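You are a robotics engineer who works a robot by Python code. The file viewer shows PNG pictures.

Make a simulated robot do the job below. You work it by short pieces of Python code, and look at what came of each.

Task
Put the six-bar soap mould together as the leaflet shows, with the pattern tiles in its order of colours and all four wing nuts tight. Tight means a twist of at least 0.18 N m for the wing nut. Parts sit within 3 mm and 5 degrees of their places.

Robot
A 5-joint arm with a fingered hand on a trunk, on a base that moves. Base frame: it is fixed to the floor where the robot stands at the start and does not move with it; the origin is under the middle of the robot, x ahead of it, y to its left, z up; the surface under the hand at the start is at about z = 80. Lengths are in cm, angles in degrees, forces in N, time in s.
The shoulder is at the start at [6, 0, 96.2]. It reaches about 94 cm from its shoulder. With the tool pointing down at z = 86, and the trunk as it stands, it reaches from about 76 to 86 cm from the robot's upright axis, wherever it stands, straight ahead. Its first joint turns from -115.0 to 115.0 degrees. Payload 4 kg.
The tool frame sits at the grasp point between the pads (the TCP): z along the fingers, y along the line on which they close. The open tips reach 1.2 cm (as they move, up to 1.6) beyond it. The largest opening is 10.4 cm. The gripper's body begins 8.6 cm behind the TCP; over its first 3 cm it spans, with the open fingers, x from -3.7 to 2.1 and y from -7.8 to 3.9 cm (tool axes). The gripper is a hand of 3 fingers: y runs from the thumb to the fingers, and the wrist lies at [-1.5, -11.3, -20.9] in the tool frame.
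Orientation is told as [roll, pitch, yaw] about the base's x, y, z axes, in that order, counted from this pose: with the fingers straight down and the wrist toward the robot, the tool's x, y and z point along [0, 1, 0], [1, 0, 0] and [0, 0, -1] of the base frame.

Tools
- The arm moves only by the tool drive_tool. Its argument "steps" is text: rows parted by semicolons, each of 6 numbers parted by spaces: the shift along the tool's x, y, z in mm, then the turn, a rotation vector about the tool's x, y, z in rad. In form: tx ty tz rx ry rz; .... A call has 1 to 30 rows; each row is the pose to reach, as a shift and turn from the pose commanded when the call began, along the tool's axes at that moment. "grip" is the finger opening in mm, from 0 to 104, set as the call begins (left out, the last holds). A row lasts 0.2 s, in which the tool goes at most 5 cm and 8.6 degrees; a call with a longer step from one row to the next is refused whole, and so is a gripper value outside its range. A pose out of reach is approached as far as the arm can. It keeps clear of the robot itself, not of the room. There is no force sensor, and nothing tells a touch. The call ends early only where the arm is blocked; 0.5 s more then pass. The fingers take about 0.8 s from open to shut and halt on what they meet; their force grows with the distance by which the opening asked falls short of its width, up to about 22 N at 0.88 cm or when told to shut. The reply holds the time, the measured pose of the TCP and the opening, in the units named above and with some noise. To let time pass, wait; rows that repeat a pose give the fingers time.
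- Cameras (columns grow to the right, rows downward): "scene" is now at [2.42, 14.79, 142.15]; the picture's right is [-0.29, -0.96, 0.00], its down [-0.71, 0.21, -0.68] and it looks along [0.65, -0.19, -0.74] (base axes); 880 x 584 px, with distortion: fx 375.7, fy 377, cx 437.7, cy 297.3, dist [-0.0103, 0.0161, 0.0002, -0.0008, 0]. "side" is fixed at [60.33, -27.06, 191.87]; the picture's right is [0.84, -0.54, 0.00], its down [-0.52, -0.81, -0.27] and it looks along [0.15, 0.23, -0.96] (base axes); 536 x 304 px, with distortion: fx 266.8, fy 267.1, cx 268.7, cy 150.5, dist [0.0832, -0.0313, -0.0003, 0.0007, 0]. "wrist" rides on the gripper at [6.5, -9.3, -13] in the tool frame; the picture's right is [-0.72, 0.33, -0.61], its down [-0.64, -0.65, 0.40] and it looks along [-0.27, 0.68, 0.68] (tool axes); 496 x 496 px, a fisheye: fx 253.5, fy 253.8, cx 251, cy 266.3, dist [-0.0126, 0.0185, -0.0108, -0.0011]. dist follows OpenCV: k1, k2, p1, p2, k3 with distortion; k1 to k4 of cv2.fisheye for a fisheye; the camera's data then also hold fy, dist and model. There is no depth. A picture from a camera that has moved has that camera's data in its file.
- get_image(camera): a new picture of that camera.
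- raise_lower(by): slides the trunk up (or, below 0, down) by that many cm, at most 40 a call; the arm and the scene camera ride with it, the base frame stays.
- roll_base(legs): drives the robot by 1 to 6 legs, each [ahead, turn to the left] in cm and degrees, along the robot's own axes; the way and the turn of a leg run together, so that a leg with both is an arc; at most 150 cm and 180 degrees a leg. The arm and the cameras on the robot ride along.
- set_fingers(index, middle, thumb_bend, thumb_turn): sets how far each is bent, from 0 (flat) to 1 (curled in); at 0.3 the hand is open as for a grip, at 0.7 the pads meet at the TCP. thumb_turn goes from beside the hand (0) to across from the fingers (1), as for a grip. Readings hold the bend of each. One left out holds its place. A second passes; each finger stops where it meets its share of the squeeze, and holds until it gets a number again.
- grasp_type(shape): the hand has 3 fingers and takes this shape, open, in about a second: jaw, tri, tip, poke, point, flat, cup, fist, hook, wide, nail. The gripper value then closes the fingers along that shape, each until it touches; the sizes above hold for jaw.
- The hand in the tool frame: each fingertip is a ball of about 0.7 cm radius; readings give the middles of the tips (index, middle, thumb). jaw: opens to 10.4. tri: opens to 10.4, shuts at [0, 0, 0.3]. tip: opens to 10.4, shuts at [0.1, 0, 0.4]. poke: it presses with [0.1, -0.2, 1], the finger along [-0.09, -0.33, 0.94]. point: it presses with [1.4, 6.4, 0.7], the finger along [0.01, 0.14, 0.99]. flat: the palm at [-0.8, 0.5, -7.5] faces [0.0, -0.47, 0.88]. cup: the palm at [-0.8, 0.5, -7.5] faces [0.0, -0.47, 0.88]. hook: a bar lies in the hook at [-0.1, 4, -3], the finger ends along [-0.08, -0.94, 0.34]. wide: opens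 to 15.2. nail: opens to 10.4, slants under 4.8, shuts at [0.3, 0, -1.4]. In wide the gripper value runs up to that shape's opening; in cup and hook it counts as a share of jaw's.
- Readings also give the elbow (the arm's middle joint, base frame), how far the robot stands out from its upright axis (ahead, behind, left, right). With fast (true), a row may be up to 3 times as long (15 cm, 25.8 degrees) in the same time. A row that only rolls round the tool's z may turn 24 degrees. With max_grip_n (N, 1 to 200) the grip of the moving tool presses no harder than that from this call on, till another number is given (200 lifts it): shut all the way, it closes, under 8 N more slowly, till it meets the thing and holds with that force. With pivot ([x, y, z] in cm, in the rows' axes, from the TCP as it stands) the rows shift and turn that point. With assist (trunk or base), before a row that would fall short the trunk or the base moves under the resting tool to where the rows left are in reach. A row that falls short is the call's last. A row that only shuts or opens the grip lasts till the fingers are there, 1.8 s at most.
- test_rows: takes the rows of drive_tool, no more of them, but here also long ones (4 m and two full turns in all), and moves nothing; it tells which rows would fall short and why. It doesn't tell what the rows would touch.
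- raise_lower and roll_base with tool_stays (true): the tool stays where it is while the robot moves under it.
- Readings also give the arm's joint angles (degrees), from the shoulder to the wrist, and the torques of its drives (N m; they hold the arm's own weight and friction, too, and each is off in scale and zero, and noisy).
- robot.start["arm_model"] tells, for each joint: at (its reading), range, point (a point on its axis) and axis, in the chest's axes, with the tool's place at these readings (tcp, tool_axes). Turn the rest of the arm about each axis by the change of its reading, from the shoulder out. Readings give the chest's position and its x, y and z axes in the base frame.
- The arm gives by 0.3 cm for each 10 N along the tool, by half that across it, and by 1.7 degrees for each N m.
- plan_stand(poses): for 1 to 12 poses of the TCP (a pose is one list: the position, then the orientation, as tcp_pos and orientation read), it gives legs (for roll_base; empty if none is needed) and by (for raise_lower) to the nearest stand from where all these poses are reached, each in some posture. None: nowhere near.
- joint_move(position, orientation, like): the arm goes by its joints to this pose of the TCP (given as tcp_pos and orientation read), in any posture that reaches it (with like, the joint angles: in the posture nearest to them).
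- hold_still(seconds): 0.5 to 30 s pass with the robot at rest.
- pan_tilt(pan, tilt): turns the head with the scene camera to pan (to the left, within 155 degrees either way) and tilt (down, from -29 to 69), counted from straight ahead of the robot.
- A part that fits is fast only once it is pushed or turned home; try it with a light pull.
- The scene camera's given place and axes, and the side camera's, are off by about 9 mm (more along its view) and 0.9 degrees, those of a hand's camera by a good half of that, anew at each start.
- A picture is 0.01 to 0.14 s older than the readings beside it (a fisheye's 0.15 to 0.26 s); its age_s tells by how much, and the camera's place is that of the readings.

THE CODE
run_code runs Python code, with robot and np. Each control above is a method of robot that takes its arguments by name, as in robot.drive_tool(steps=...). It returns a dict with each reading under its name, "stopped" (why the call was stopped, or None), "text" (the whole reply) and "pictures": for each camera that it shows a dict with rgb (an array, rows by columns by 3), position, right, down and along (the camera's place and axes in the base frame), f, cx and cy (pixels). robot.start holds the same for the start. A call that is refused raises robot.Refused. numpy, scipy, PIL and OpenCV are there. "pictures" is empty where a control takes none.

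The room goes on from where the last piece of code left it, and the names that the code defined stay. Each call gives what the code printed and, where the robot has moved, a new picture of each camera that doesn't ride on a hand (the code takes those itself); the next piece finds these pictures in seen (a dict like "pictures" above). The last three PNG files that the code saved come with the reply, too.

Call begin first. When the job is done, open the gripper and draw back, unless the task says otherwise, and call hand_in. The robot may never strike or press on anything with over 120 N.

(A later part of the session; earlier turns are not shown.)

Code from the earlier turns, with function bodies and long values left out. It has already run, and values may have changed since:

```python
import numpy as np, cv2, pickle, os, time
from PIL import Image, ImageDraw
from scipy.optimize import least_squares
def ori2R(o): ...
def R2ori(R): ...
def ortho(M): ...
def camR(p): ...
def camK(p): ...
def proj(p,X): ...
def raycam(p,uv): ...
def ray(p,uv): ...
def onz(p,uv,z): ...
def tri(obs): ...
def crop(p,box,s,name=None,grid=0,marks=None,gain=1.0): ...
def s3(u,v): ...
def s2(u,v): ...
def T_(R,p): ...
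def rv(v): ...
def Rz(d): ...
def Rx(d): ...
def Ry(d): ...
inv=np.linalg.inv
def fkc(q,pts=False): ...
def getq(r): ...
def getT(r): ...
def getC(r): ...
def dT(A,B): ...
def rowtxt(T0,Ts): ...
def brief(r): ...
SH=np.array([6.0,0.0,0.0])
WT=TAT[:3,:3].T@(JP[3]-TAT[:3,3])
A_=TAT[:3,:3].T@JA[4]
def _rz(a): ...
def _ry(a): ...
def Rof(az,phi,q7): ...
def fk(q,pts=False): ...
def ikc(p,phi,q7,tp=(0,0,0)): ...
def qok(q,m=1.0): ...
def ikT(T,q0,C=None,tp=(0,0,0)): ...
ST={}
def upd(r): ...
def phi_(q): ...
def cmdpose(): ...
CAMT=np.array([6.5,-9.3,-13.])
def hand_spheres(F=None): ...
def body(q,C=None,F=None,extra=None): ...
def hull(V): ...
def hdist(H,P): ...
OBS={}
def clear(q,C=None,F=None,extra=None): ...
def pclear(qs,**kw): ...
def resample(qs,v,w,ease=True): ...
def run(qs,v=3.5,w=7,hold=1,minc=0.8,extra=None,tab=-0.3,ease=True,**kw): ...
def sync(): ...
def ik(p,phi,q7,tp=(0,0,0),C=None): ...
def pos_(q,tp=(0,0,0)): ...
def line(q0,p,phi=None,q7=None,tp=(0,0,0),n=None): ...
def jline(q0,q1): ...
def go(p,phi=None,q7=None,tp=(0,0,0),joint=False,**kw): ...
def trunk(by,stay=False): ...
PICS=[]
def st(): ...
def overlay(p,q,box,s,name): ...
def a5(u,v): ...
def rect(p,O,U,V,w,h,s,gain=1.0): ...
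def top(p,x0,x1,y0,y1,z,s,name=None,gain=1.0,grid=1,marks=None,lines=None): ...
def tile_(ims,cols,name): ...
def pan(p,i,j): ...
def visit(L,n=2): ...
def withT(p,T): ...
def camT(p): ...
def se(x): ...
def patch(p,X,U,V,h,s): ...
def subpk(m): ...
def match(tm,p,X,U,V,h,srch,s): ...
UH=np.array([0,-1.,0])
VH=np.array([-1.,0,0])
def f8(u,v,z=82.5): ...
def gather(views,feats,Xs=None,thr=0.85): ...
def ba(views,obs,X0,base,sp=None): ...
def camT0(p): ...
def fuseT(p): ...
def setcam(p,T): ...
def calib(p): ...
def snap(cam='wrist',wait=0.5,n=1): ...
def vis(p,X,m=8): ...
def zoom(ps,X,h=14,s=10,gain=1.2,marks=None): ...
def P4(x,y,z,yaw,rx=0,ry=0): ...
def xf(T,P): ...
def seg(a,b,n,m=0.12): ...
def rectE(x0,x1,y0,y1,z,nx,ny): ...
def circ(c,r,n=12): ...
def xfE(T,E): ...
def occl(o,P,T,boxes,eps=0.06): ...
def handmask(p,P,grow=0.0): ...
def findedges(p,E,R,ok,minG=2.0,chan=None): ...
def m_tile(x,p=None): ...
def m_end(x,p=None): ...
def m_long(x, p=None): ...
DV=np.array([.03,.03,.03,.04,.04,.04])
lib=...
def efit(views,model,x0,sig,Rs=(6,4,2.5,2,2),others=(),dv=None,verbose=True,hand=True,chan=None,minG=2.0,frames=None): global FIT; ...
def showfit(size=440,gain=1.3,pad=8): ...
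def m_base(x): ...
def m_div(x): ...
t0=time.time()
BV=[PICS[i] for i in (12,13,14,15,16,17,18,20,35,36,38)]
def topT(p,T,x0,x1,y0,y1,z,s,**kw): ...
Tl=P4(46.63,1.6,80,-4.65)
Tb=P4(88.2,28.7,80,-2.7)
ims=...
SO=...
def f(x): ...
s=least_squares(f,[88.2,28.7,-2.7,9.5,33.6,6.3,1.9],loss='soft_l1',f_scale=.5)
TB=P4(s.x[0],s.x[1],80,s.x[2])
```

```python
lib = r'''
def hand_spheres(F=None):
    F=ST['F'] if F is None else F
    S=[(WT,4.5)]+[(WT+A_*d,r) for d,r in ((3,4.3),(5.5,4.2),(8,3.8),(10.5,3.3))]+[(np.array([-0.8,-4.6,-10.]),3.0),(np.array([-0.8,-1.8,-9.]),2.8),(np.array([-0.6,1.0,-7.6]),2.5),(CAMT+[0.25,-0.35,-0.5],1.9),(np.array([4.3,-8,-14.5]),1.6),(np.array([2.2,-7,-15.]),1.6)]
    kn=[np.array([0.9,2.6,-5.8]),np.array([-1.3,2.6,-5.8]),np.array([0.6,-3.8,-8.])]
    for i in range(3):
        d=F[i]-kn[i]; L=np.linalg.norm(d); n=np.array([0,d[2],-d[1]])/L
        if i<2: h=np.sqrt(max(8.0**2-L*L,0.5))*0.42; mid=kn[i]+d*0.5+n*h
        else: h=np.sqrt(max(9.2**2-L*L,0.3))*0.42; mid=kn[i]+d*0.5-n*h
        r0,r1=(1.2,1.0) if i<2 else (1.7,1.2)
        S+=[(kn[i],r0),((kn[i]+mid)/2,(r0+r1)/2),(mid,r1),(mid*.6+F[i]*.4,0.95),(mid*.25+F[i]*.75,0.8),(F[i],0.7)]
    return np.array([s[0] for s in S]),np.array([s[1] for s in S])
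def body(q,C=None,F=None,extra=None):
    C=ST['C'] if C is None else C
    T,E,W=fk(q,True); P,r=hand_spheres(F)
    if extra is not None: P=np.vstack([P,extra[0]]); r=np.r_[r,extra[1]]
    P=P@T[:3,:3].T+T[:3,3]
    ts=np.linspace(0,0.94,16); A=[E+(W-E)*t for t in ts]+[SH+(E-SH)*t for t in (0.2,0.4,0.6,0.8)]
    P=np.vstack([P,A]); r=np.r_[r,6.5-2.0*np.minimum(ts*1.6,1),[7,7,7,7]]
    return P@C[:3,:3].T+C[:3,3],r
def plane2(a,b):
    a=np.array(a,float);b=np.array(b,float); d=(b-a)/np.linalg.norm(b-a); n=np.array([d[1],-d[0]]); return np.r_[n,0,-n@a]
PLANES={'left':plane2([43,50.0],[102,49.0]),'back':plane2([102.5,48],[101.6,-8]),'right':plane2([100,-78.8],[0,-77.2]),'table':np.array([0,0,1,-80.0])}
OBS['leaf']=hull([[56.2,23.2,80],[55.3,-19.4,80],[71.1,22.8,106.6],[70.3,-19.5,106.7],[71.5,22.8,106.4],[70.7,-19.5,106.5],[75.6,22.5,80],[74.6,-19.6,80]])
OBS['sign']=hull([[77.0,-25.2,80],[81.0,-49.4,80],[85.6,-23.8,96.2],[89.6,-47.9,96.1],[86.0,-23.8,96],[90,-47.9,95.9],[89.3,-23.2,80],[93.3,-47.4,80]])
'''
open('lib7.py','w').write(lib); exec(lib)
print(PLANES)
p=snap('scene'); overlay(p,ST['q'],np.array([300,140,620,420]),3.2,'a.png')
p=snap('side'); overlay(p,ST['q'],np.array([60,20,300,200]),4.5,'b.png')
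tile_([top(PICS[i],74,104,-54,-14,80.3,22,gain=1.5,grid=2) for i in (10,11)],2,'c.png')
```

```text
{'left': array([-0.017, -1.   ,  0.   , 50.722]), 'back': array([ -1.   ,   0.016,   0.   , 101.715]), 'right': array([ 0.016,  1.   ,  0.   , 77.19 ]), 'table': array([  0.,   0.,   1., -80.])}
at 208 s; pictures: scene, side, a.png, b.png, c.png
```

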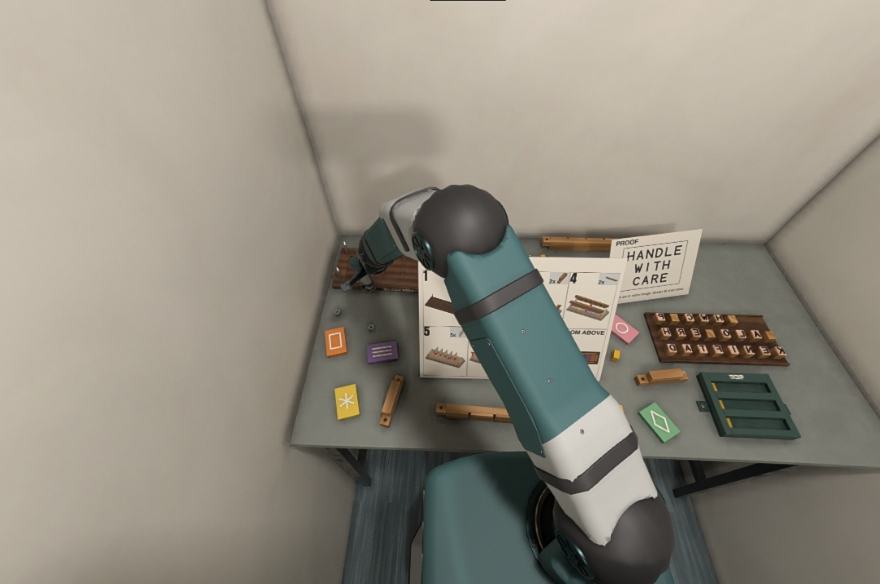

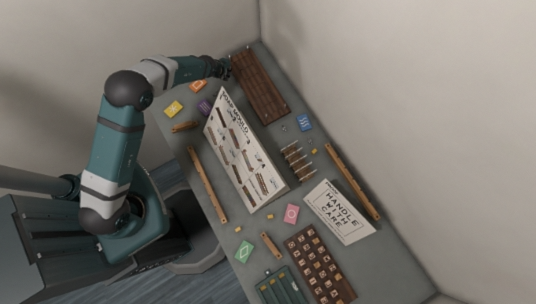

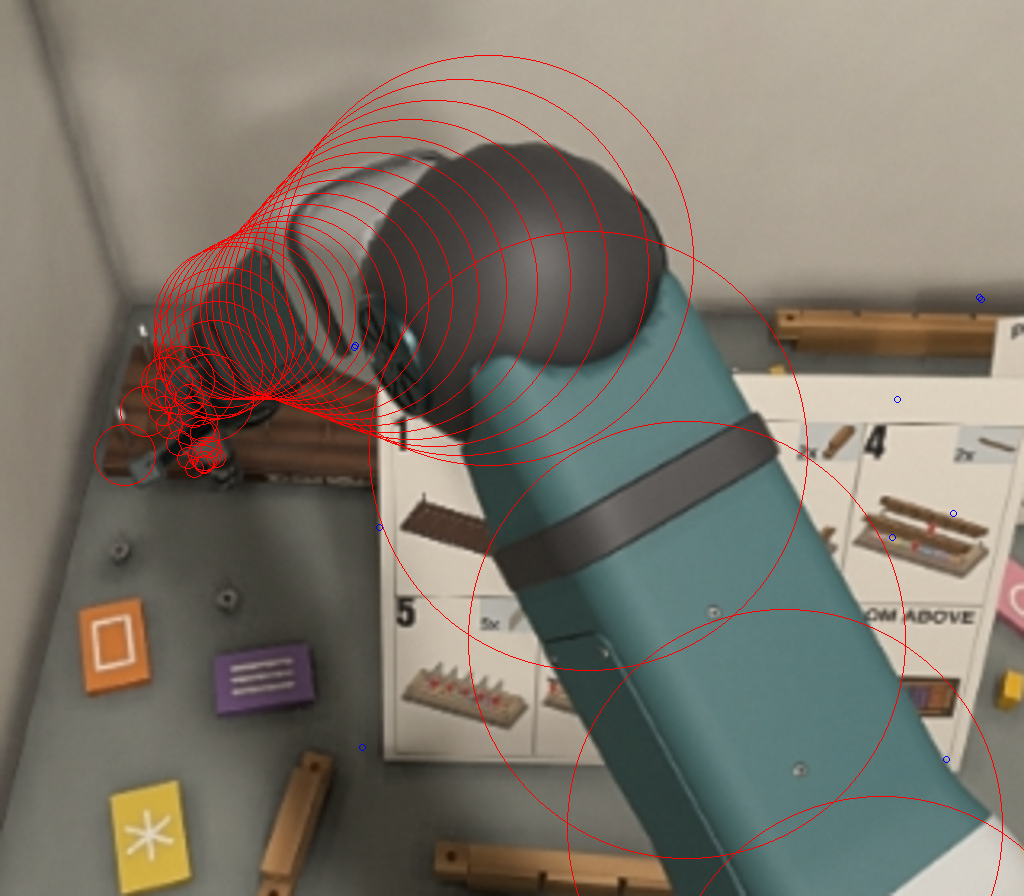

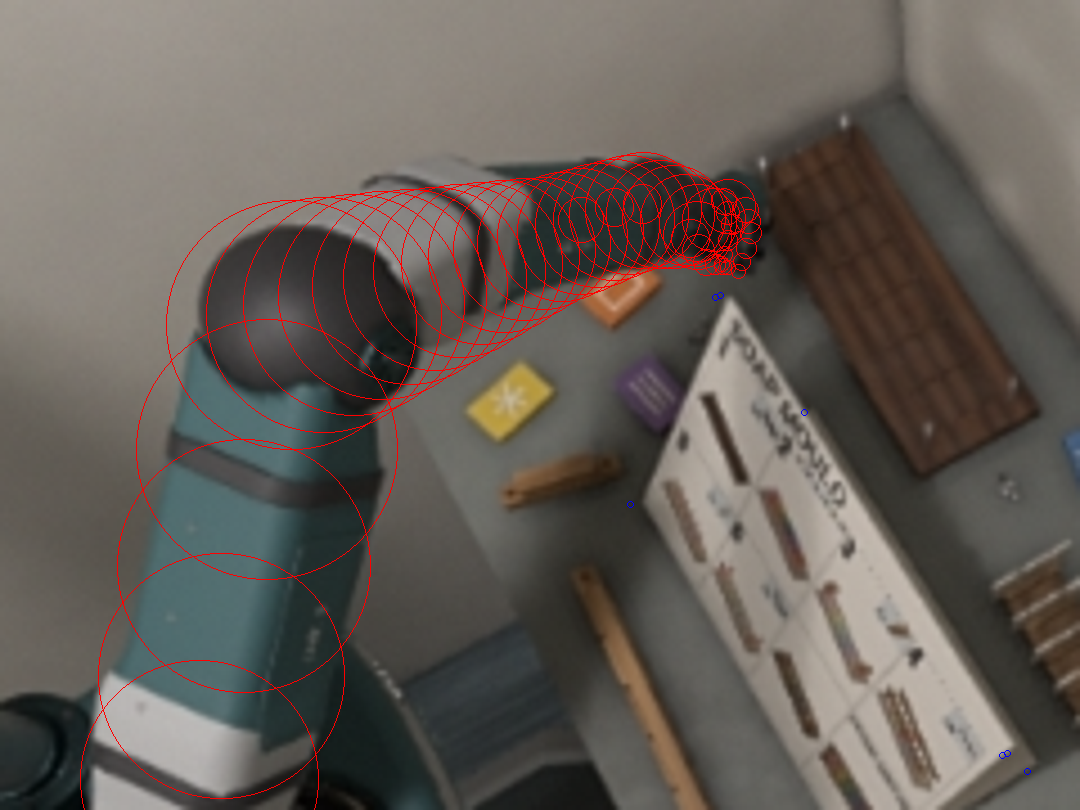

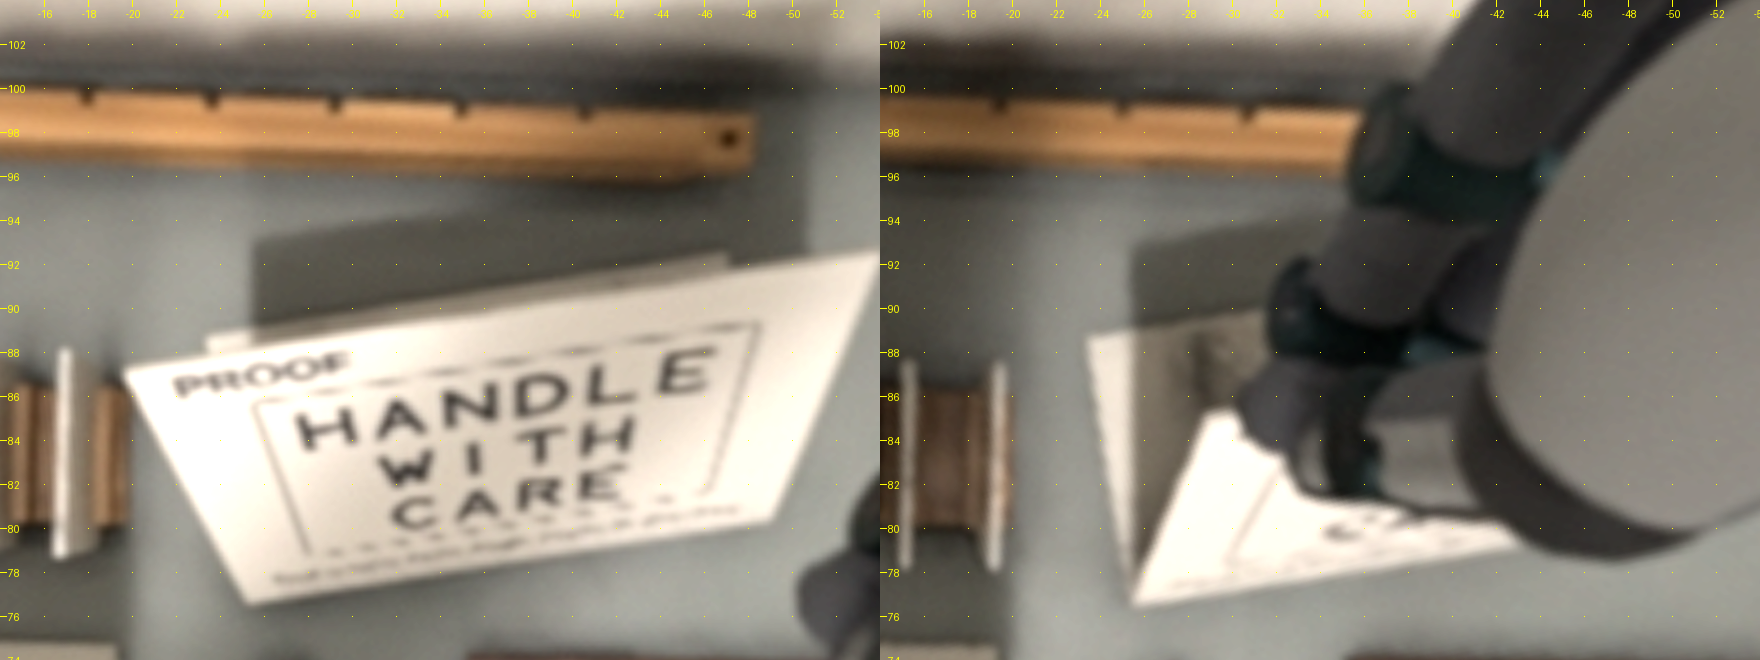

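```python
go([76,38,92],150,0)
upd(robot.grasp_type(shape='poke')); upd(robot.hold_still(seconds=0.5)); sync(); tip=ST['F'][0].copy(); print(ST['F'])
Pc=xf(TB,[-6.85-0.7,10,1.05])[0]; n=TB[:3,0]
print(Pc,pclear([ik(Pc,145,0,tip)]))
go(Pc-n*1.5+[0,0,4],145,0,tp=tip); go(Pc-n*1.0,145,0,tp=tip,v=1); p0=snap(); st()
for d in (-0.3,0,0.2,0.4):
    go(Pc+n*d,145,0,tp=tip,v=0.3); print(d,xf(inv(TB)@ST['T'],ST['F'][0]),ST['F'][0],ST['r']['joint torques'])
p1=snap()
go(Pc-n*1.0,145,0,tp=tip,v=1); p2=snap(); print(ST['F'][0],ST['r']['joint torques'])
tile_([topT(p,TB,-10,9,4,22,1.9,32,gain=1.8) for p in (p0,p1,p2)],3,'a.png')
```

```text
[[ 0.03  1.09  0.62]
 [-0.91 -0.55 -4.49]
 [ 3.6   3.96 -3.04]]
[81.029 38.973 81.05 ] {'left': 5.0, 'back': 17.9, 'right': 74.1, 'table': 0.3, 'leaf': 2.2, 'sign': 52.0}
t 214.5 tcp [79.1, 38.43, 81.77] [-0.1, 2.3, 33.8] gap 0.0 q [-33.8  63.7  79.2   2.4  -0.2] phi 145.3 err [ 0.06 -0.03 -0.06  0.29 -0.1  -0.  ] base [17.93, -0.18, 0.1] cz 117.39
-0.3 [[-7.794  9.986  0.969]] [0.03 1.09 0.62] [-0.2, -24.92, -0.59, -6.98, 0.2, -0.5, 0.23]
0 [[-8.     9.762  1.366]] [0.05 0.62 0.36] [-0.18, -25.19, -0.62, -6.88, 0.13, -0.46, 0.18]
0.2 [[-7.838  9.652  1.215]] [0.07 0.66 0.54] [0.77, -25.13, -1.0, -7.26, 0.34, -1.15, 0.25]
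0.4 [[-7.796  9.78   1.025]] [0.23 0.35 0.41] [0.29, -24.35, -1.28, -6.79, 0.21, -0.62, 0.25]
[0.06 0.81 0.51] [-0.12, -24.48, -0.93, -7.22, 0.23, -0.59, 0.19]
at 221 s; pictures: scene, side, a.png
```

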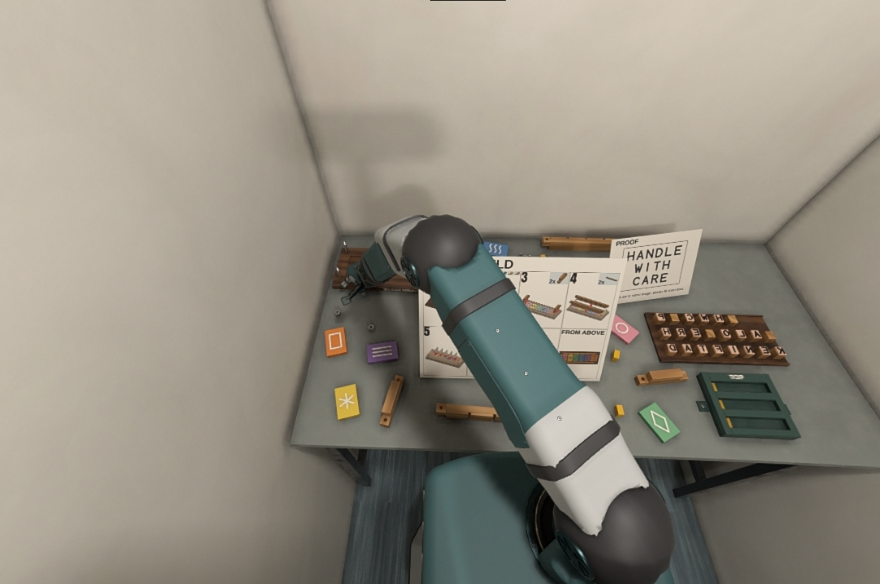

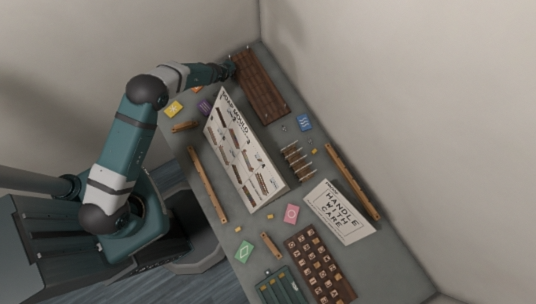

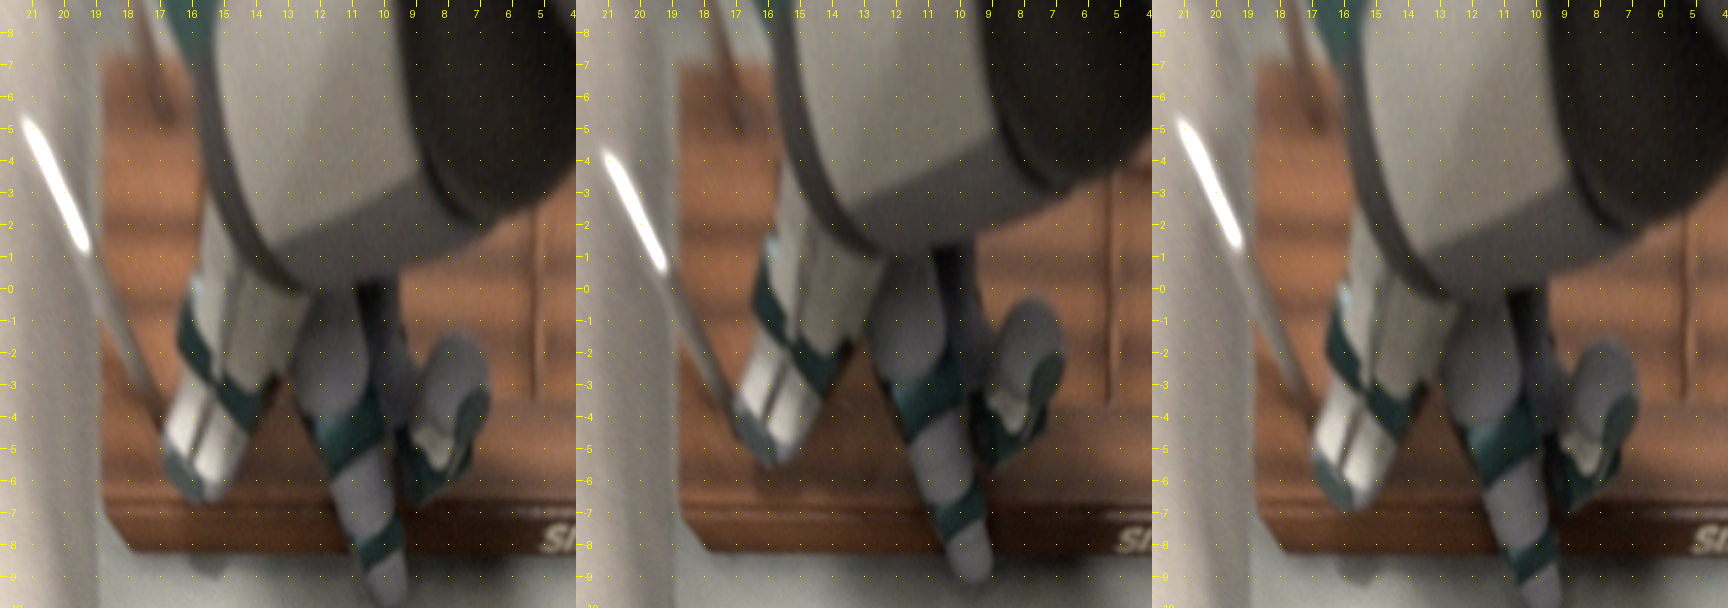

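```python
lib = r'''
SMALL={}   # name -> (T, boxes)
def bdist(T,boxes,P):
    L=xf(inv(T),P); d=np.full(len(P),1e9)
    for lo,hi in boxes:
        q=np.maximum(np.array(lo)-L,L-np.array(hi)); d=np.minimum(d,np.linalg.norm(np.maximum(q,0),axis=1)+np.minimum(q.max(1),0))
    return d
def clear(q,C=None,F=None,extra=None):
    P,r=body(q,C,F,extra); out={}
    for k,v in PLANES.items(): out[k]=float((P@v[:3]+v[3]-r).min())
    for k,H in OBS.items(): out[k]=float((hdist(H,P)-r).min())
    lowm=P[:,2]-r<91
    for k,(T,B) in SMALL.items(): out[k]=float((bdist(T,B,P[lowm])-r[lowm]).min()) if lowm.any() else 9.
    return out
def pclear(qs,lim=99,**kw):
    o={}
    for q in qs:
        for k,v in clear(q,**kw).items(): o[k]=round(min(o.get(k,99),v),2)
    return {k:v for k,v in o.items() if v<lim}
def need(k,minc): return -0.15 if k=='table' else (0.1 if k in SMALL else minc)
def run(qs,v=3.5,w=7,hold=1,minc=0.7,extra=None,ign=(),ease=True,F=None,**kw):
    assert all(qok(q,0.3) for q in qs), ('joint range',[q for q in qs if not qok(q,0.3)][:1])
    rows=resample(qs,v,w,ease); c=pclear(resample(qs,1.0,3,False),extra=extra,F=F); c0=clear(qs[0],extra=extra,F=F)
    bad={k:x for k,x in c.items() if k not in ign and x<need(k,minc) and x<c0[k]-0.1}
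    assert not bad, ('clearance',bad)
    rows=rows+[rows[-1]]*hold
    nch=int(np.ceil(len(rows)/30)); 
    for ch in np.array_split(np.array(rows),nch):
        Ts=[ST['C0']@fk(q) for q in ch]
        r=upd(robot.drive_tool(steps=rowtxt(ST['Tc'],Ts),**kw))
        ST['Tc']=Ts[-1]; ST['qc']=ch[-1]
        if r['stopped'] or 'short' in r['text']:
            print(r['text'][:600]); sync(); raise RuntimeError('stopped')
    if abs(ST['C'][2,3]-ST['C0'][2,3])>0.35: print('trunk moved',ST['C'][2,3]-ST['C0'][2,3]); sync()
    return r
def wait(s=0.5): return upd(robot.hold_still(seconds=s))
def grip(mm,n=None,rows=1):
    kw={} if n is None else dict(max_grip_n=n)
    return upd(robot.drive_tool(steps='; '.join(['0 0 0 0 0 0']*rows),grip=mm,**kw))
def shape(s): upd(robot.grasp_type(shape=s)); return wait(0.7)
SX,SY=4.76,16.78
BT=1.9
def setbase(T):
    global TB; TB=T
    SMALL['base']=(T,[((-6.9,-18.9,0),(6.9,18.9,BT))])
    SMALL['studs']=(T,[((sx*SX-.3,sy*SY-.3,0),(sx*SX+.3,sy*SY+.3,7.05)) for sx in(-1,1) for sy in(-1,1)])
TILE=[7.27,4.8,1.0]; ENDW=[11.55,2.0,3.5,7.4,1.75,9.52,0.33]; LONG=[35.75,2.0,3.5,31.4,1.75,33.56,0.35]
def settile(n,T): SMALL[n]=(T,m_tile(np.r_[np.zeros(6),TILE])[1])
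def setend(n,T): SMALL[n]=(T,m_end(np.r_[np.zeros(6),ENDW])[1])
def setlong(n,T): SMALL[n]=(T,m_long(np.r_[np.zeros(6),LONG])[1])
def setnut(n,T): SMALL[n]=(T,[((-.75,-.75,0),(.75,.75,.9)),((-1.8,-.2,0),(1.8,.2,1.8))])
'''
open('lib7.py','a').write(lib); exec(lib)
setbase(TB)
for n,x in dict(yellow=(50.2,39.2,14.5),orange=(65.38,44.24,14.3),purple=(62.5,32.36,-80.8),blue=(96.2,2.0,-103),pink=(69.5,-27.8,40),green=(46.1,-29.5,27)).items(): settile(n,P4(x[0],x[1],80,x[2]))
setend('endA',P4(50.36,28.94,80,-13.4)); setend('endB',P4(55.92,-33.33,80,-84))
setlong('longA',P4(46.61,1.3,80,-4.65)); setlong('longB',P4(97.18,-29.55,80,178))
for n,x in dict(nut1=(74.1,45.2,8),nut2=(69.5,35.9,23),nut3=(87.2,4.6,88),nut4=(93.5,-6.3,80)).items(): setnut(n,P4(x[0],x[1],80,x[2]))
SMALL['rack']=(P4(83.4,-11.4,80,-1.7),[((-3.2,-8.4,0),(3.2,8.4,2.2))])
for i in range(5): SMALL['div%d'%i]=(P4(83.55-0.1*i,-4.35-3.52*i,80.6,-1.7),[((-4.2,-.15,0),(4.2,.15,5.05))])
for n,x in dict(q1=(92,-11.5),q2=(61.5,-24.3),q3=(48.3,-21.3)).items(): SMALL[n]=(P4(x[0],x[1],80,0),[((-1.3,-1.1,0),(1.3,1.1,2.2))])
SMALL['case']=(P4(66.8,-50,80,-1.5),[((-7,-14.8,0),(7,14.8,3.1))]); SMALL['chase']=(P4(50,-49.7,80,-1.5),[((-7.3,-9.8,0),(7.3,9.8,2.4))])
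go(pos_(ST['qc'])+[-1,-1,9],ign=('studs','base'))
shape('jaw'); upd(robot.set_fingers(index=0.95,middle=0.95,thumb_bend=0.4)); wait(1); sync(); print(ST['F']); tip=ST['F'][2].copy()
Pc=xf(TB,[-6.85-0.7,8.5,1.05])[0]; n=TB[:3,0]
print(Pc,pclear([ik(Pc,136,0,tip)],lim=5))
```

```text
[[ 0.51 -0.19 -0.27]
 [-1.04 -1.6  -3.5 ]
 [ 1.95  3.95 -2.14]]
[80.965 37.474 81.05 ] {'table': -2.01, 'leaf': -2.34, 'base': -0.32, 'nut2': 4.88}
at 227 s; pictures: scene, side
```

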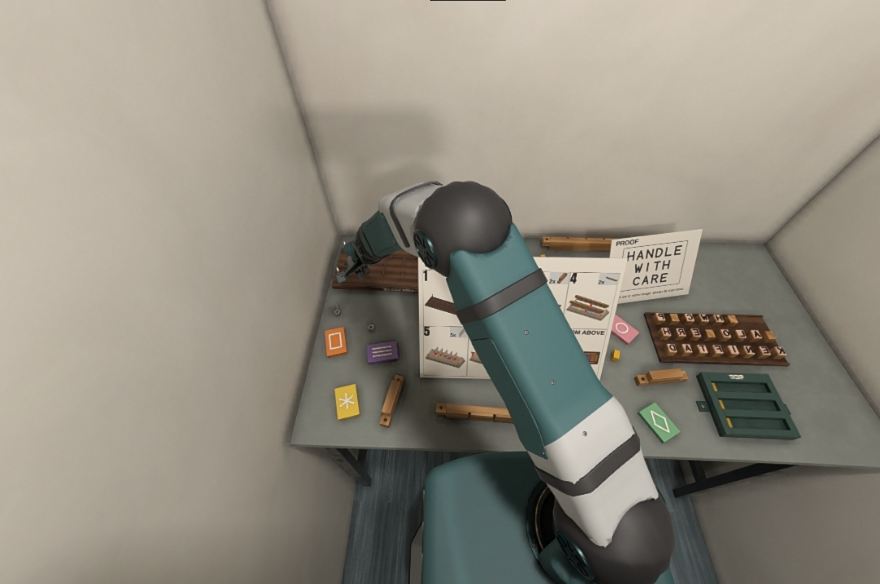

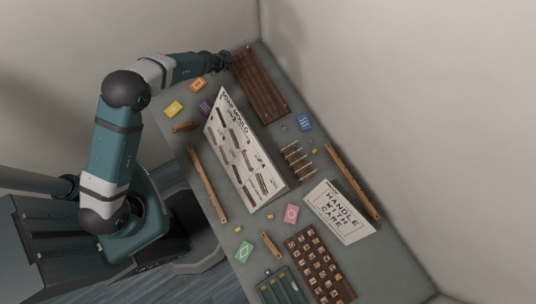

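```python
print(ST['r']['text']); ims=[snap()['rgb']]
go([76,36,96],150,0)
for kw in [dict(index=0.2,middle=0.2),dict(thumb_bend=0.3,thumb_turn=0.3),dict(thumb_bend=0.3,thumb_turn=0.97)]:
    r=upd(robot.set_fingers(**kw)); r=wait(0.7); print(kw,r['bend'],r['fingertips']); ims.append(snap(wait=0)['rgb'])
r=shape('jaw'); print(r['bend'],r['fingertips'],r['finger_gap'])
tile_(ims,4,'a.png')
```

```text
time_s: 227.1
tcp_pos: [78.17, 37.42, 90.59]
orientation: [0.0, 1.8, 33.5]
finger_gap: 3.28
shape: fingers
bend: [0.74, 0.89, 0.83, 0.82]
fingertips: [[0.51, -0.19, -0.27], [-1.04, -1.6, -3.5], [1.95, 3.95, -2.14]]
joint angles: [-33.5, 50.5, 0.0, 87.9, 0.0, 6.5, 0.0]
joint torques: [0.1, -22.77, -1.29, -7.27, 0.1, -0.49, 0.23]
elbow: [48.06, 15.74, 135.92]
trunk travel left (down, up): [-68.5, 30.5]
robot x, y, heading: [17.93, -0.18, 0.1]
stands out: [64.7, 28.6, 42.5, 32.6]
chest position: [18.31, -0.13, 117.39]
chest axes: [[1.0, -0.0004, 0.0], [0.0004, 1.0, -0.0002], [0.0, 0.0002, 1.0]]
head pan, tilt: [0.1, 55.0]
{'index': 0.2, 'middle': 0.2} [0.42, 0.54, 0.42, 0.96] [[0.59, 4.35, 0.32], [-0.95, 3.2, -0.31], [0.48, -4.74, 0.36]]
{'thumb_bend': 0.3, 'thumb_turn': 0.3} [0.2, 0.2, 0.34, 0.56] [[0.83, 7.3, -0.47], [-1.17, 7.61, 0.08], [6.37, -5.7, -1.7]]
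{'thumb_bend': 0.3, 'thumb_turn': 0.97} [0.2, 0.2, 0.26, 0.94] [[0.83, 7.3, -0.47], [-1.17, 7.61, 0.08], [0.49, -6.02, 0.13]]
[0.3, 0.3, 0.3, 0.97] [[0.59, 5.89, 0.31], [-1.06, 5.84, 0.41], [-0.04, -5.89, 0.26]] 9.9
at 236 s; pictures: scene, side, a.png
```

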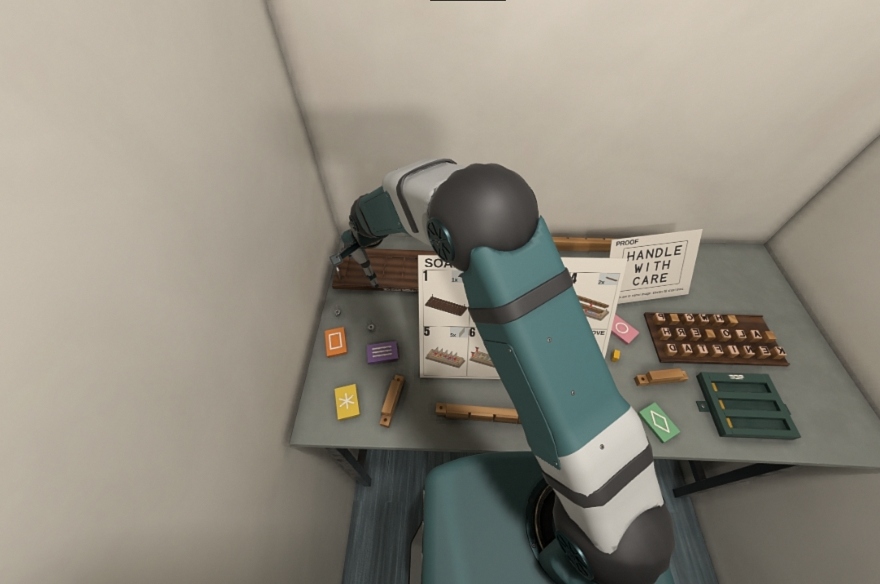

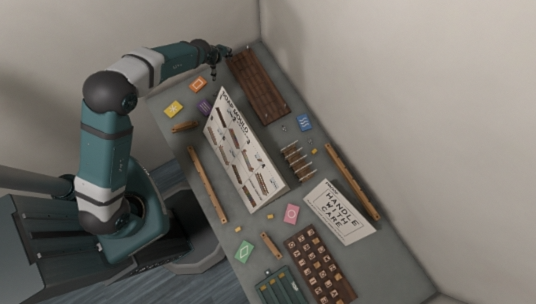

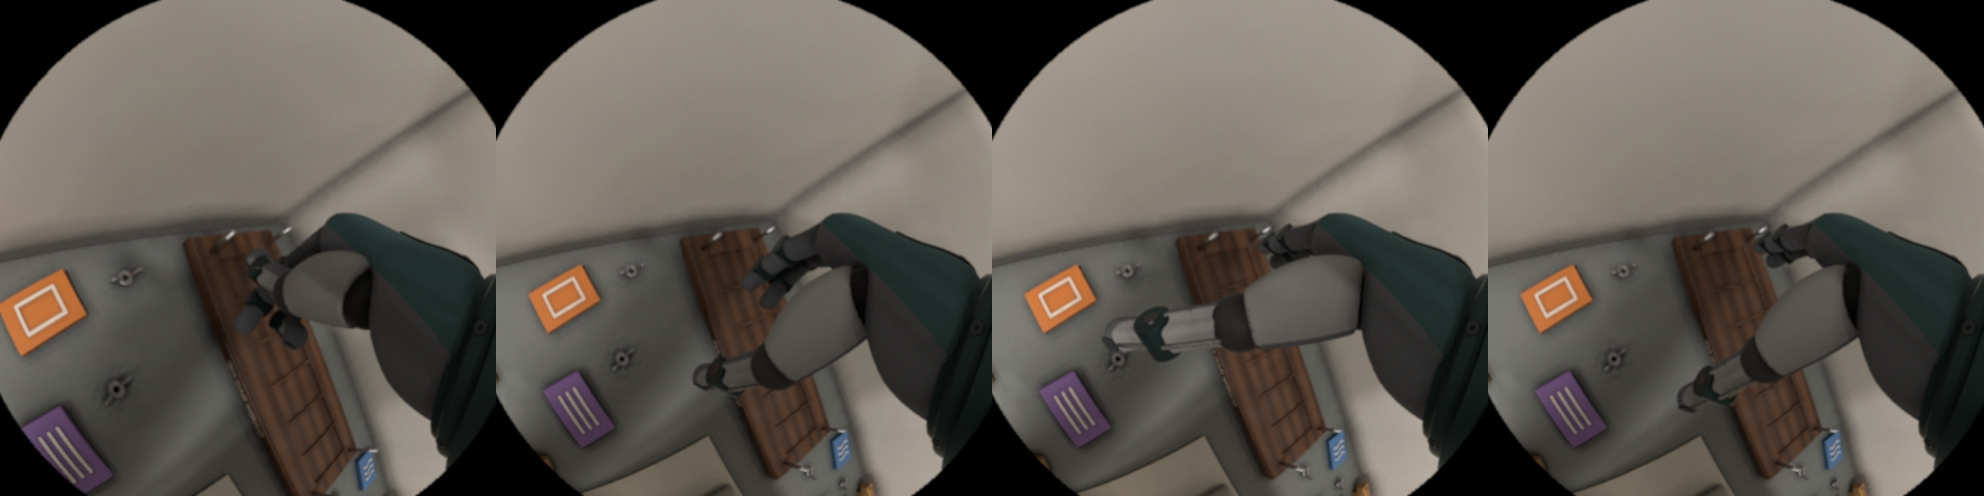

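```python
upd(robot.set_fingers(index=0.9,middle=0.9)); wait(1.5); sync(); print(ST['F']); tip=ST['F'][2].copy()
Pc=xf(TB,[-6.85-0.7,7,1.05])[0]; n=TB[:3,0]
for ph in (143,138,133): print(ph,pclear([ik(Pc,ph,0,tip)],lim=5))
ph=138
go(Pc-n*1.5+[0,0,8],ph,0,tp=tip); go(Pc-n*1.0,ph,0,tp=tip,v=1); p0=snap(); st()
for d in (-0.3,0,0.25,0.5):
    go(Pc+n*d,ph,0,tp=tip,v=0.3,ign=('base',)); print(d,xf(inv(TB)@ST['T'],ST['F'][2]),ST['F'][2],ST['r']['joint torques'])
p1=snap()
go(Pc-n*1.0,ph,0,tp=tip,v=1,ign=('base',)); p2=snap(); print(ST['F'][2],ST['r']['joint torques'])
tile_([topT(p,TB,-10,9,2,20,1.9,32,gain=1.8) for p in (p0,p1,p2)],3,'a.png')
```

```text
[[ 0.53 -1.16 -1.24]
 [-0.9  -1.42 -3.88]
 [-0.04 -5.89  0.26]]
143 {'table': 0.35, 'leaf': 0.89, 'base': -0.05, 'studs': 4.07}
138 {'table': 0.35, 'leaf': 0.48, 'base': -0.05, 'studs': 4.09}
133 {'table': 0.35, 'leaf': 0.19, 'base': -0.05, 'studs': 4.23}
t 244.0 tcp [84.9, 39.16, 81.83] [-0.2, -4.9, 32.0] gap 4.44 q [-31.7  68.9  70.4  -1.2  -0.3] phi 138.1 err [ 0.    0.06 -0.    0.09 -0.18 -0.23] base [17.93, -0.18, 0.1] cz 117.39
Traceback (most recent call last):
  File "code31", line 8, in <module>
    go(Pc+n*d,ph,0,tp=tip,v=0.3,ign=('base',)); print(d,xf(inv(TB)@ST['T'],ST['F'][2]),ST['F'][2],ST['r']['joint torques'])
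    ~~^^^^^^^^^^^^^^^^^^^^^^^^^^^^^^^^^^^^^^^^
AssertionError: ('clearance', {'leaf': 0.57})
at 244 s; pictures: scene, side
```

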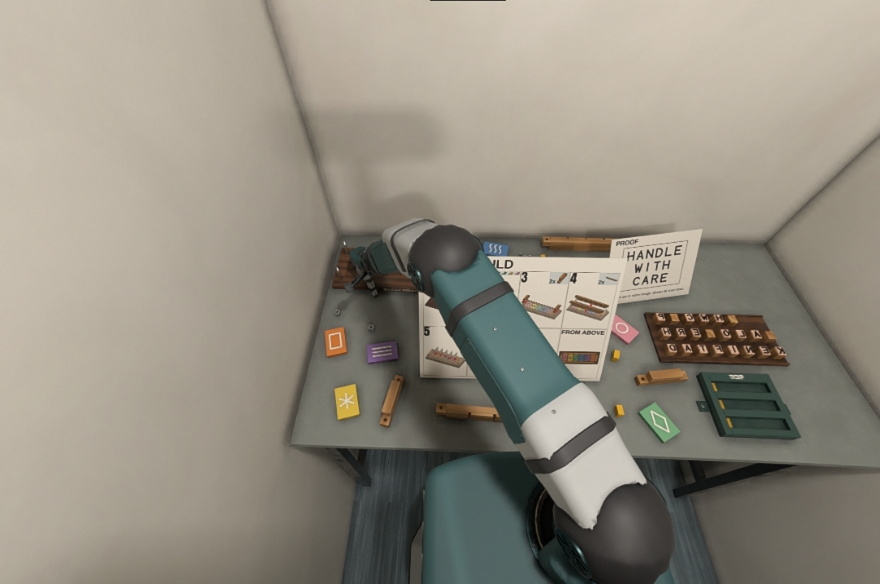

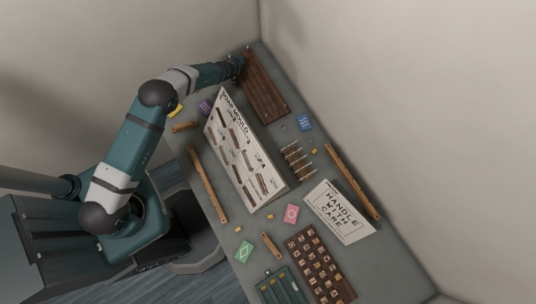

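```python
Pc=xf(TB,[-6.85-0.7,8.5,1.05])[0]
print(pclear([ik(Pc,ph,0,tip)],lim=5))
go(Pc-n*1.0,ph,0,tp=tip,v=1); p0=snap(); st()
for d in (-0.3,0,0.25,0.5):
    go(Pc+n*d,ph,0,tp=tip,v=0.3,ign=('base',)); print(d,xf(inv(TB)@ST['T'],ST['F'][2]),ST['F'][2],ST['r']['joint torques'])
p1=snap()
go(Pc-n*1.0,ph,0,tp=tip,v=1,ign=('base',)); p2=snap(); print(ST['F'][2],ST['r']['joint torques'])
tile_([topT(p,TB,-10,9,2,20,1.9,32,gain=1.8) for p in (p0,p1,p2)],3,'a.png')
```

```text
{'table': 0.42, 'leaf': 1.58, 'base': 0.08, 'studs': 2.82}
t 245.4 tcp [84.63, 40.7, 81.69] [-0.1, -4.9, 32.8] gap 4.44 q [-32.8  70.   67.9   0.2   0. ] phi 138.1 err [ 0.11 -0.21  0.11  0.09 -0.1   0.03] base [17.93, -0.18, 0.1] cz 117.39
-0.3 [[-7.939  8.469  1.197]] [-0.02 -6.02  0.17] [0.19, -25.58, -0.64, -6.82, 0.13, -0.71, 0.22]
0 [[-7.777  8.329  1.109]] [ 0.06 -6.11  0.13] [0.78, -25.88, -0.64, -7.68, 0.16, -0.71, 0.17]
0.25 [[-7.55   8.267  1.12 ]] [ 0.16 -6.21  0.09] [2.11, -26.17, -0.19, -7.84, 0.22, -0.89, 0.02]
0.5 [[-7.696  8.434  1.257]] [ 0.35 -6.24  0.06] [2.27, -26.12, -1.26, -8.86, 0.2, -1.08, -0.03]
[ 0.   -5.97  0.19] [0.13, -24.93, -0.51, -7.21, 0.16, -0.46, 0.19]
at 250 s; pictures: scene, side, a.png
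```

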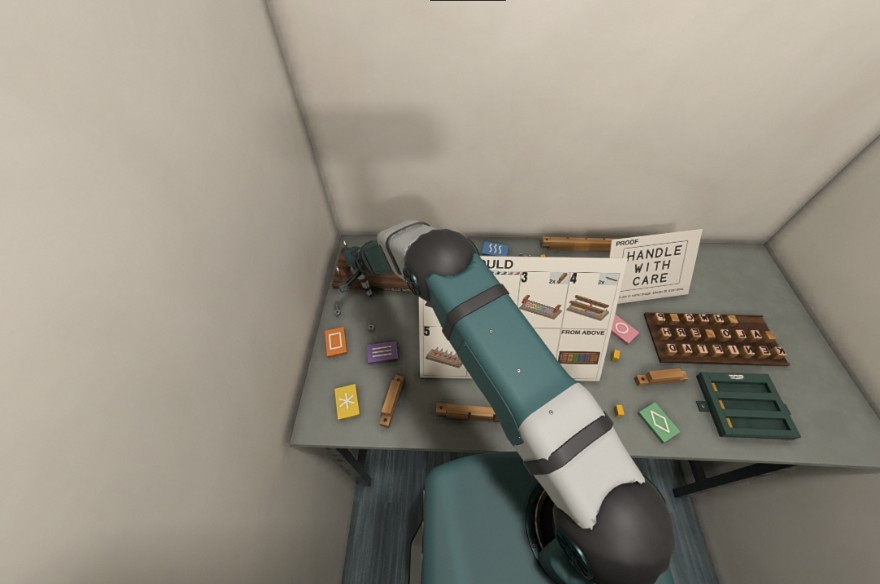

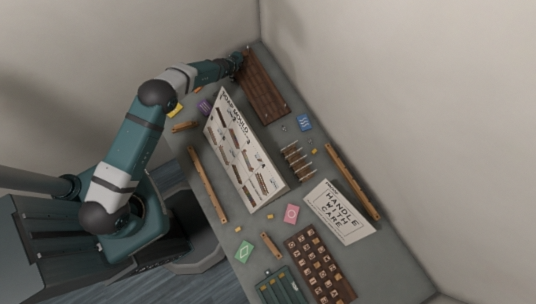

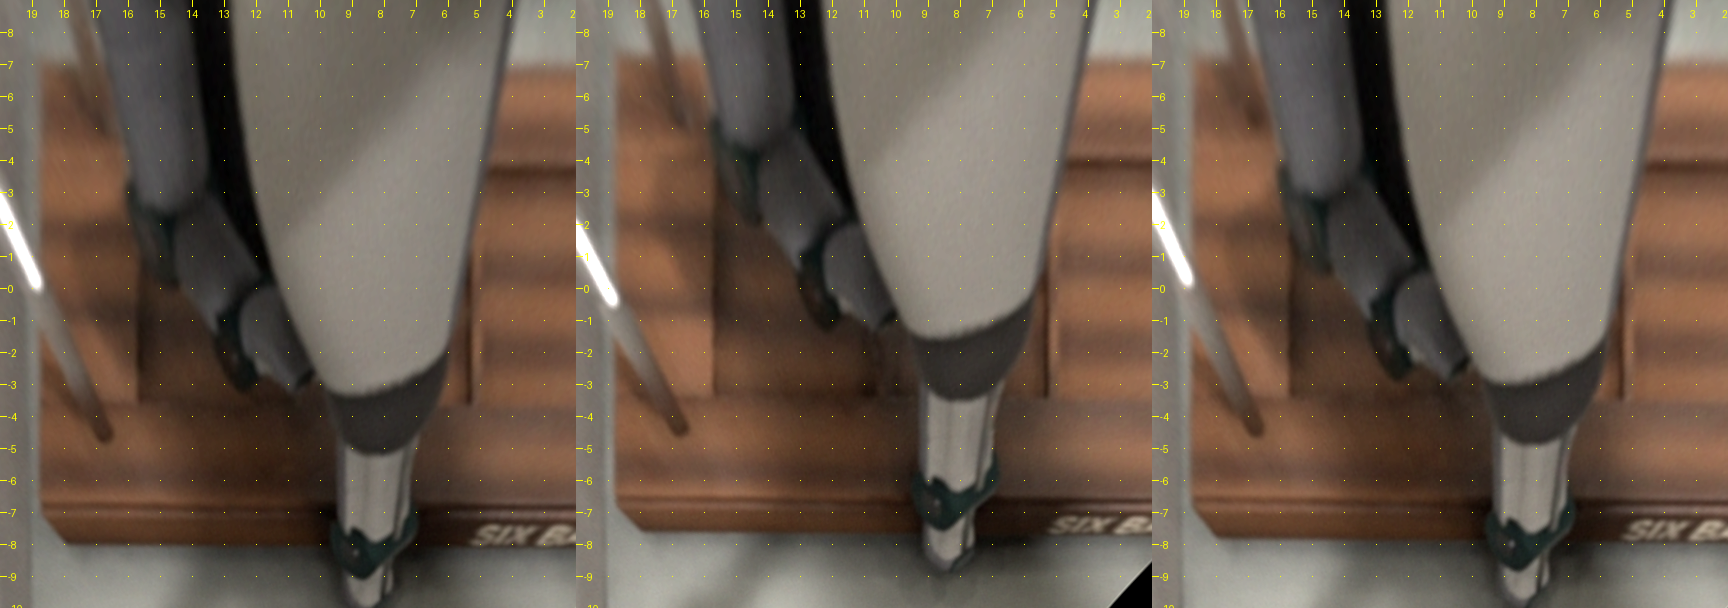

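```python
def shift(pa,pb,X,h,srch=0.8):
    tm=patch(pa,X,UH,VH,h,25); m=match(tm,pb,X,UH,VH,h,srch,25); return None if m is None else ((m[0]-X)[:2].round(3),round(float(m[1]),2))
for nm,X,h in [('nut1',[74.1,45.2,80.8],1.5),('nut2',[69.5,35.9,80.8],1.5),('orange',[66.5,44.5,81],1.5),('stud foot',xf(TB,[-4.76,16.78,1.9])[0],0.9),('corner',xf(TB,[-6.6,18.4,1.9])[0],1.0),('label',xf(TB,[-7.3,3,1.9])[0],1.2),('rstud',xf(TB,[-4.76,-16.78,1.9])[0],1.2),('pocket',xf(TB,[-3.7,0,1.9])[0],1.5)]:
    print(nm,shift(p0,p2,np.array(X),h))
go(pos_(ST['qc'])+[-2,0,10],ign=('base',)); shape('jaw'); print(ST['F'])
```

```text
nut1 (array([0.057, 0.016]), 0.98)
nut2 (array([ 0.119, -0.039]), 0.99)
orange None
stud foot (array([0.16 , 0.008]), 0.99)
corner (array([0.193, 0.031]), 0.99)
label (array([ 0.151, -0.027]), 0.98)
rstud None
pocket (array([ 0.139, -0.02 ]), 0.99)
[[ 0.56  5.68  0.25]
 [-1.07  5.92  0.3 ]
 [ 0.02 -5.88  0.23]]
at 253 s; pictures: scene, side
```

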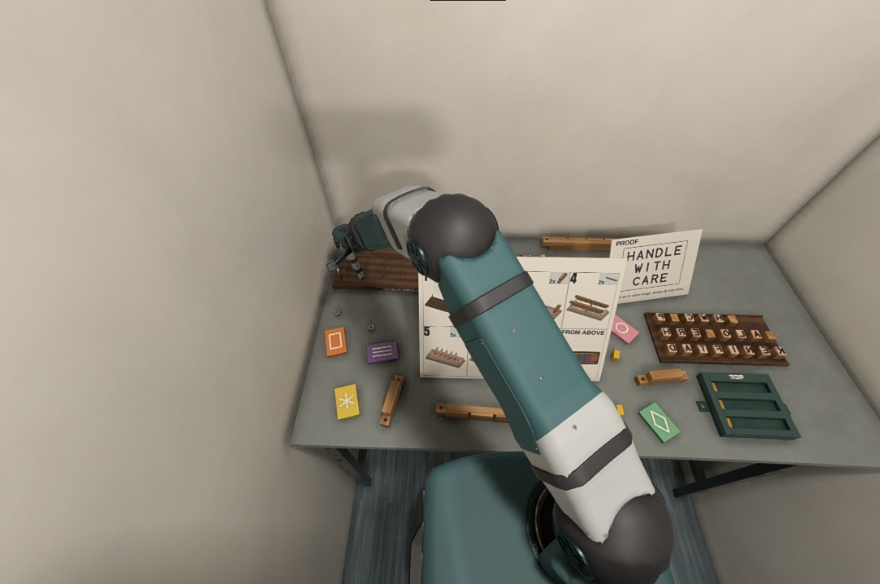

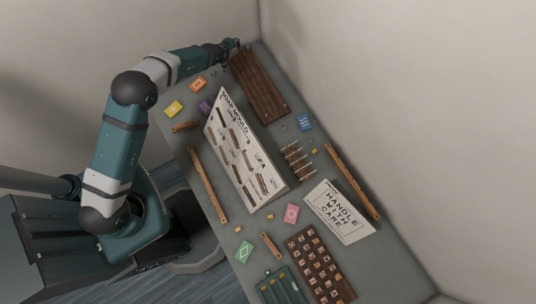

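```python
upd(robot.set_fingers(index=0.9,middle=0.9)); wait(1.5); sync(); print(ST['F']); tip=ST['F'][2].copy()
Pc=xf(TB,[-6.85-0.7,8.0,1.05])[0]; n2=Rz(20)@np.array([1,0,0])
go(Pc-n*1.5+[0,0,8],ph,0,tp=tip); go(Pc-n*1.0,ph,0,tp=tip,v=1); p0=snap()
for d in (0,0.5,0.9,1.3):
    go(Pc+n2*d,ph,0,tp=tip,v=0.3,ign=('base',),minc=0.5); print(d,xf(inv(TB)@ST['T'],ST['F'][2]),ST['F'][2],ST['r']['joint torques'])
go(Pc-n*1.0,ph,0,tp=tip,v=1,ign=('base',)); p2=snap(); print(ST['F'][2],ST['r']['joint torques'])
for nm,X,h in [('nut1',[74.1,45.2,80.8],1.5),('nut2',[69.5,35.9,80.8],1.5),('stud foot',xf(TB,[-4.76,16.78,1.9])[0],0.9),('corner',xf(TB,[-6.6,18.4,1.9])[0],1.0),('label',xf(TB,[-7.3,3,1.9])[0],1.2),('pocket',xf(TB,[-3.7,0,1.9])[0],1.5)]:
    print(nm,shift(p0,p2,np.array(X),h,1.4))
go(pos_(ST['qc'])+[-2,0,10],ign=('base',)); shape('jaw'); print(ST['F'])
```

```text
[[ 0.5  -0.87 -0.73]
 [-0.97 -1.4  -3.78]
 [ 0.02 -5.88  0.23]]
0 [[-7.749  7.996  1.136]] [ 0.1  -6.01  0.12] [1.2, -26.5, -0.71, -7.94, 0.24, -0.68, 0.12]
0.5 [[-7.599  7.979  1.152]] [ 0.22 -6.39  0.04] [1.75, -26.2, -0.75, -8.49, 0.2, -1.19, 0.13]
0.9 [[-7.225  8.293  1.305]] [ 0.22 -6.39  0.04] [1.2, -26.27, -0.8, -8.68, 0.18, -1.19, 0.08]
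1.3 [[-7.062  8.45   1.275]] [ 0.22 -6.39  0.04] [1.26, -27.39, -0.86, -9.26, 0.18, -1.22, 0.11]
[ 0.   -6.02  0.08] [0.45, -25.57, -0.83, -6.43, 0.1, -0.56, 0.18]
nut1 (array([-0.044, -0.003]), 0.99)
nut2 (array([-0.192,  0.046]), 1.0)
stud foot (array([0.726, 0.106]), 0.98)
corner (array([0.743, 0.171]), 0.96)
label (array([0.428, 0.174]), 0.95)
pocket (array([0.396, 0.147]), 0.99)
[[ 0.62  5.87  0.27]
 [-1.11  5.89  0.49]
 [-0.02 -5.95  0.18]]
at 269 s; pictures: scene, side
```

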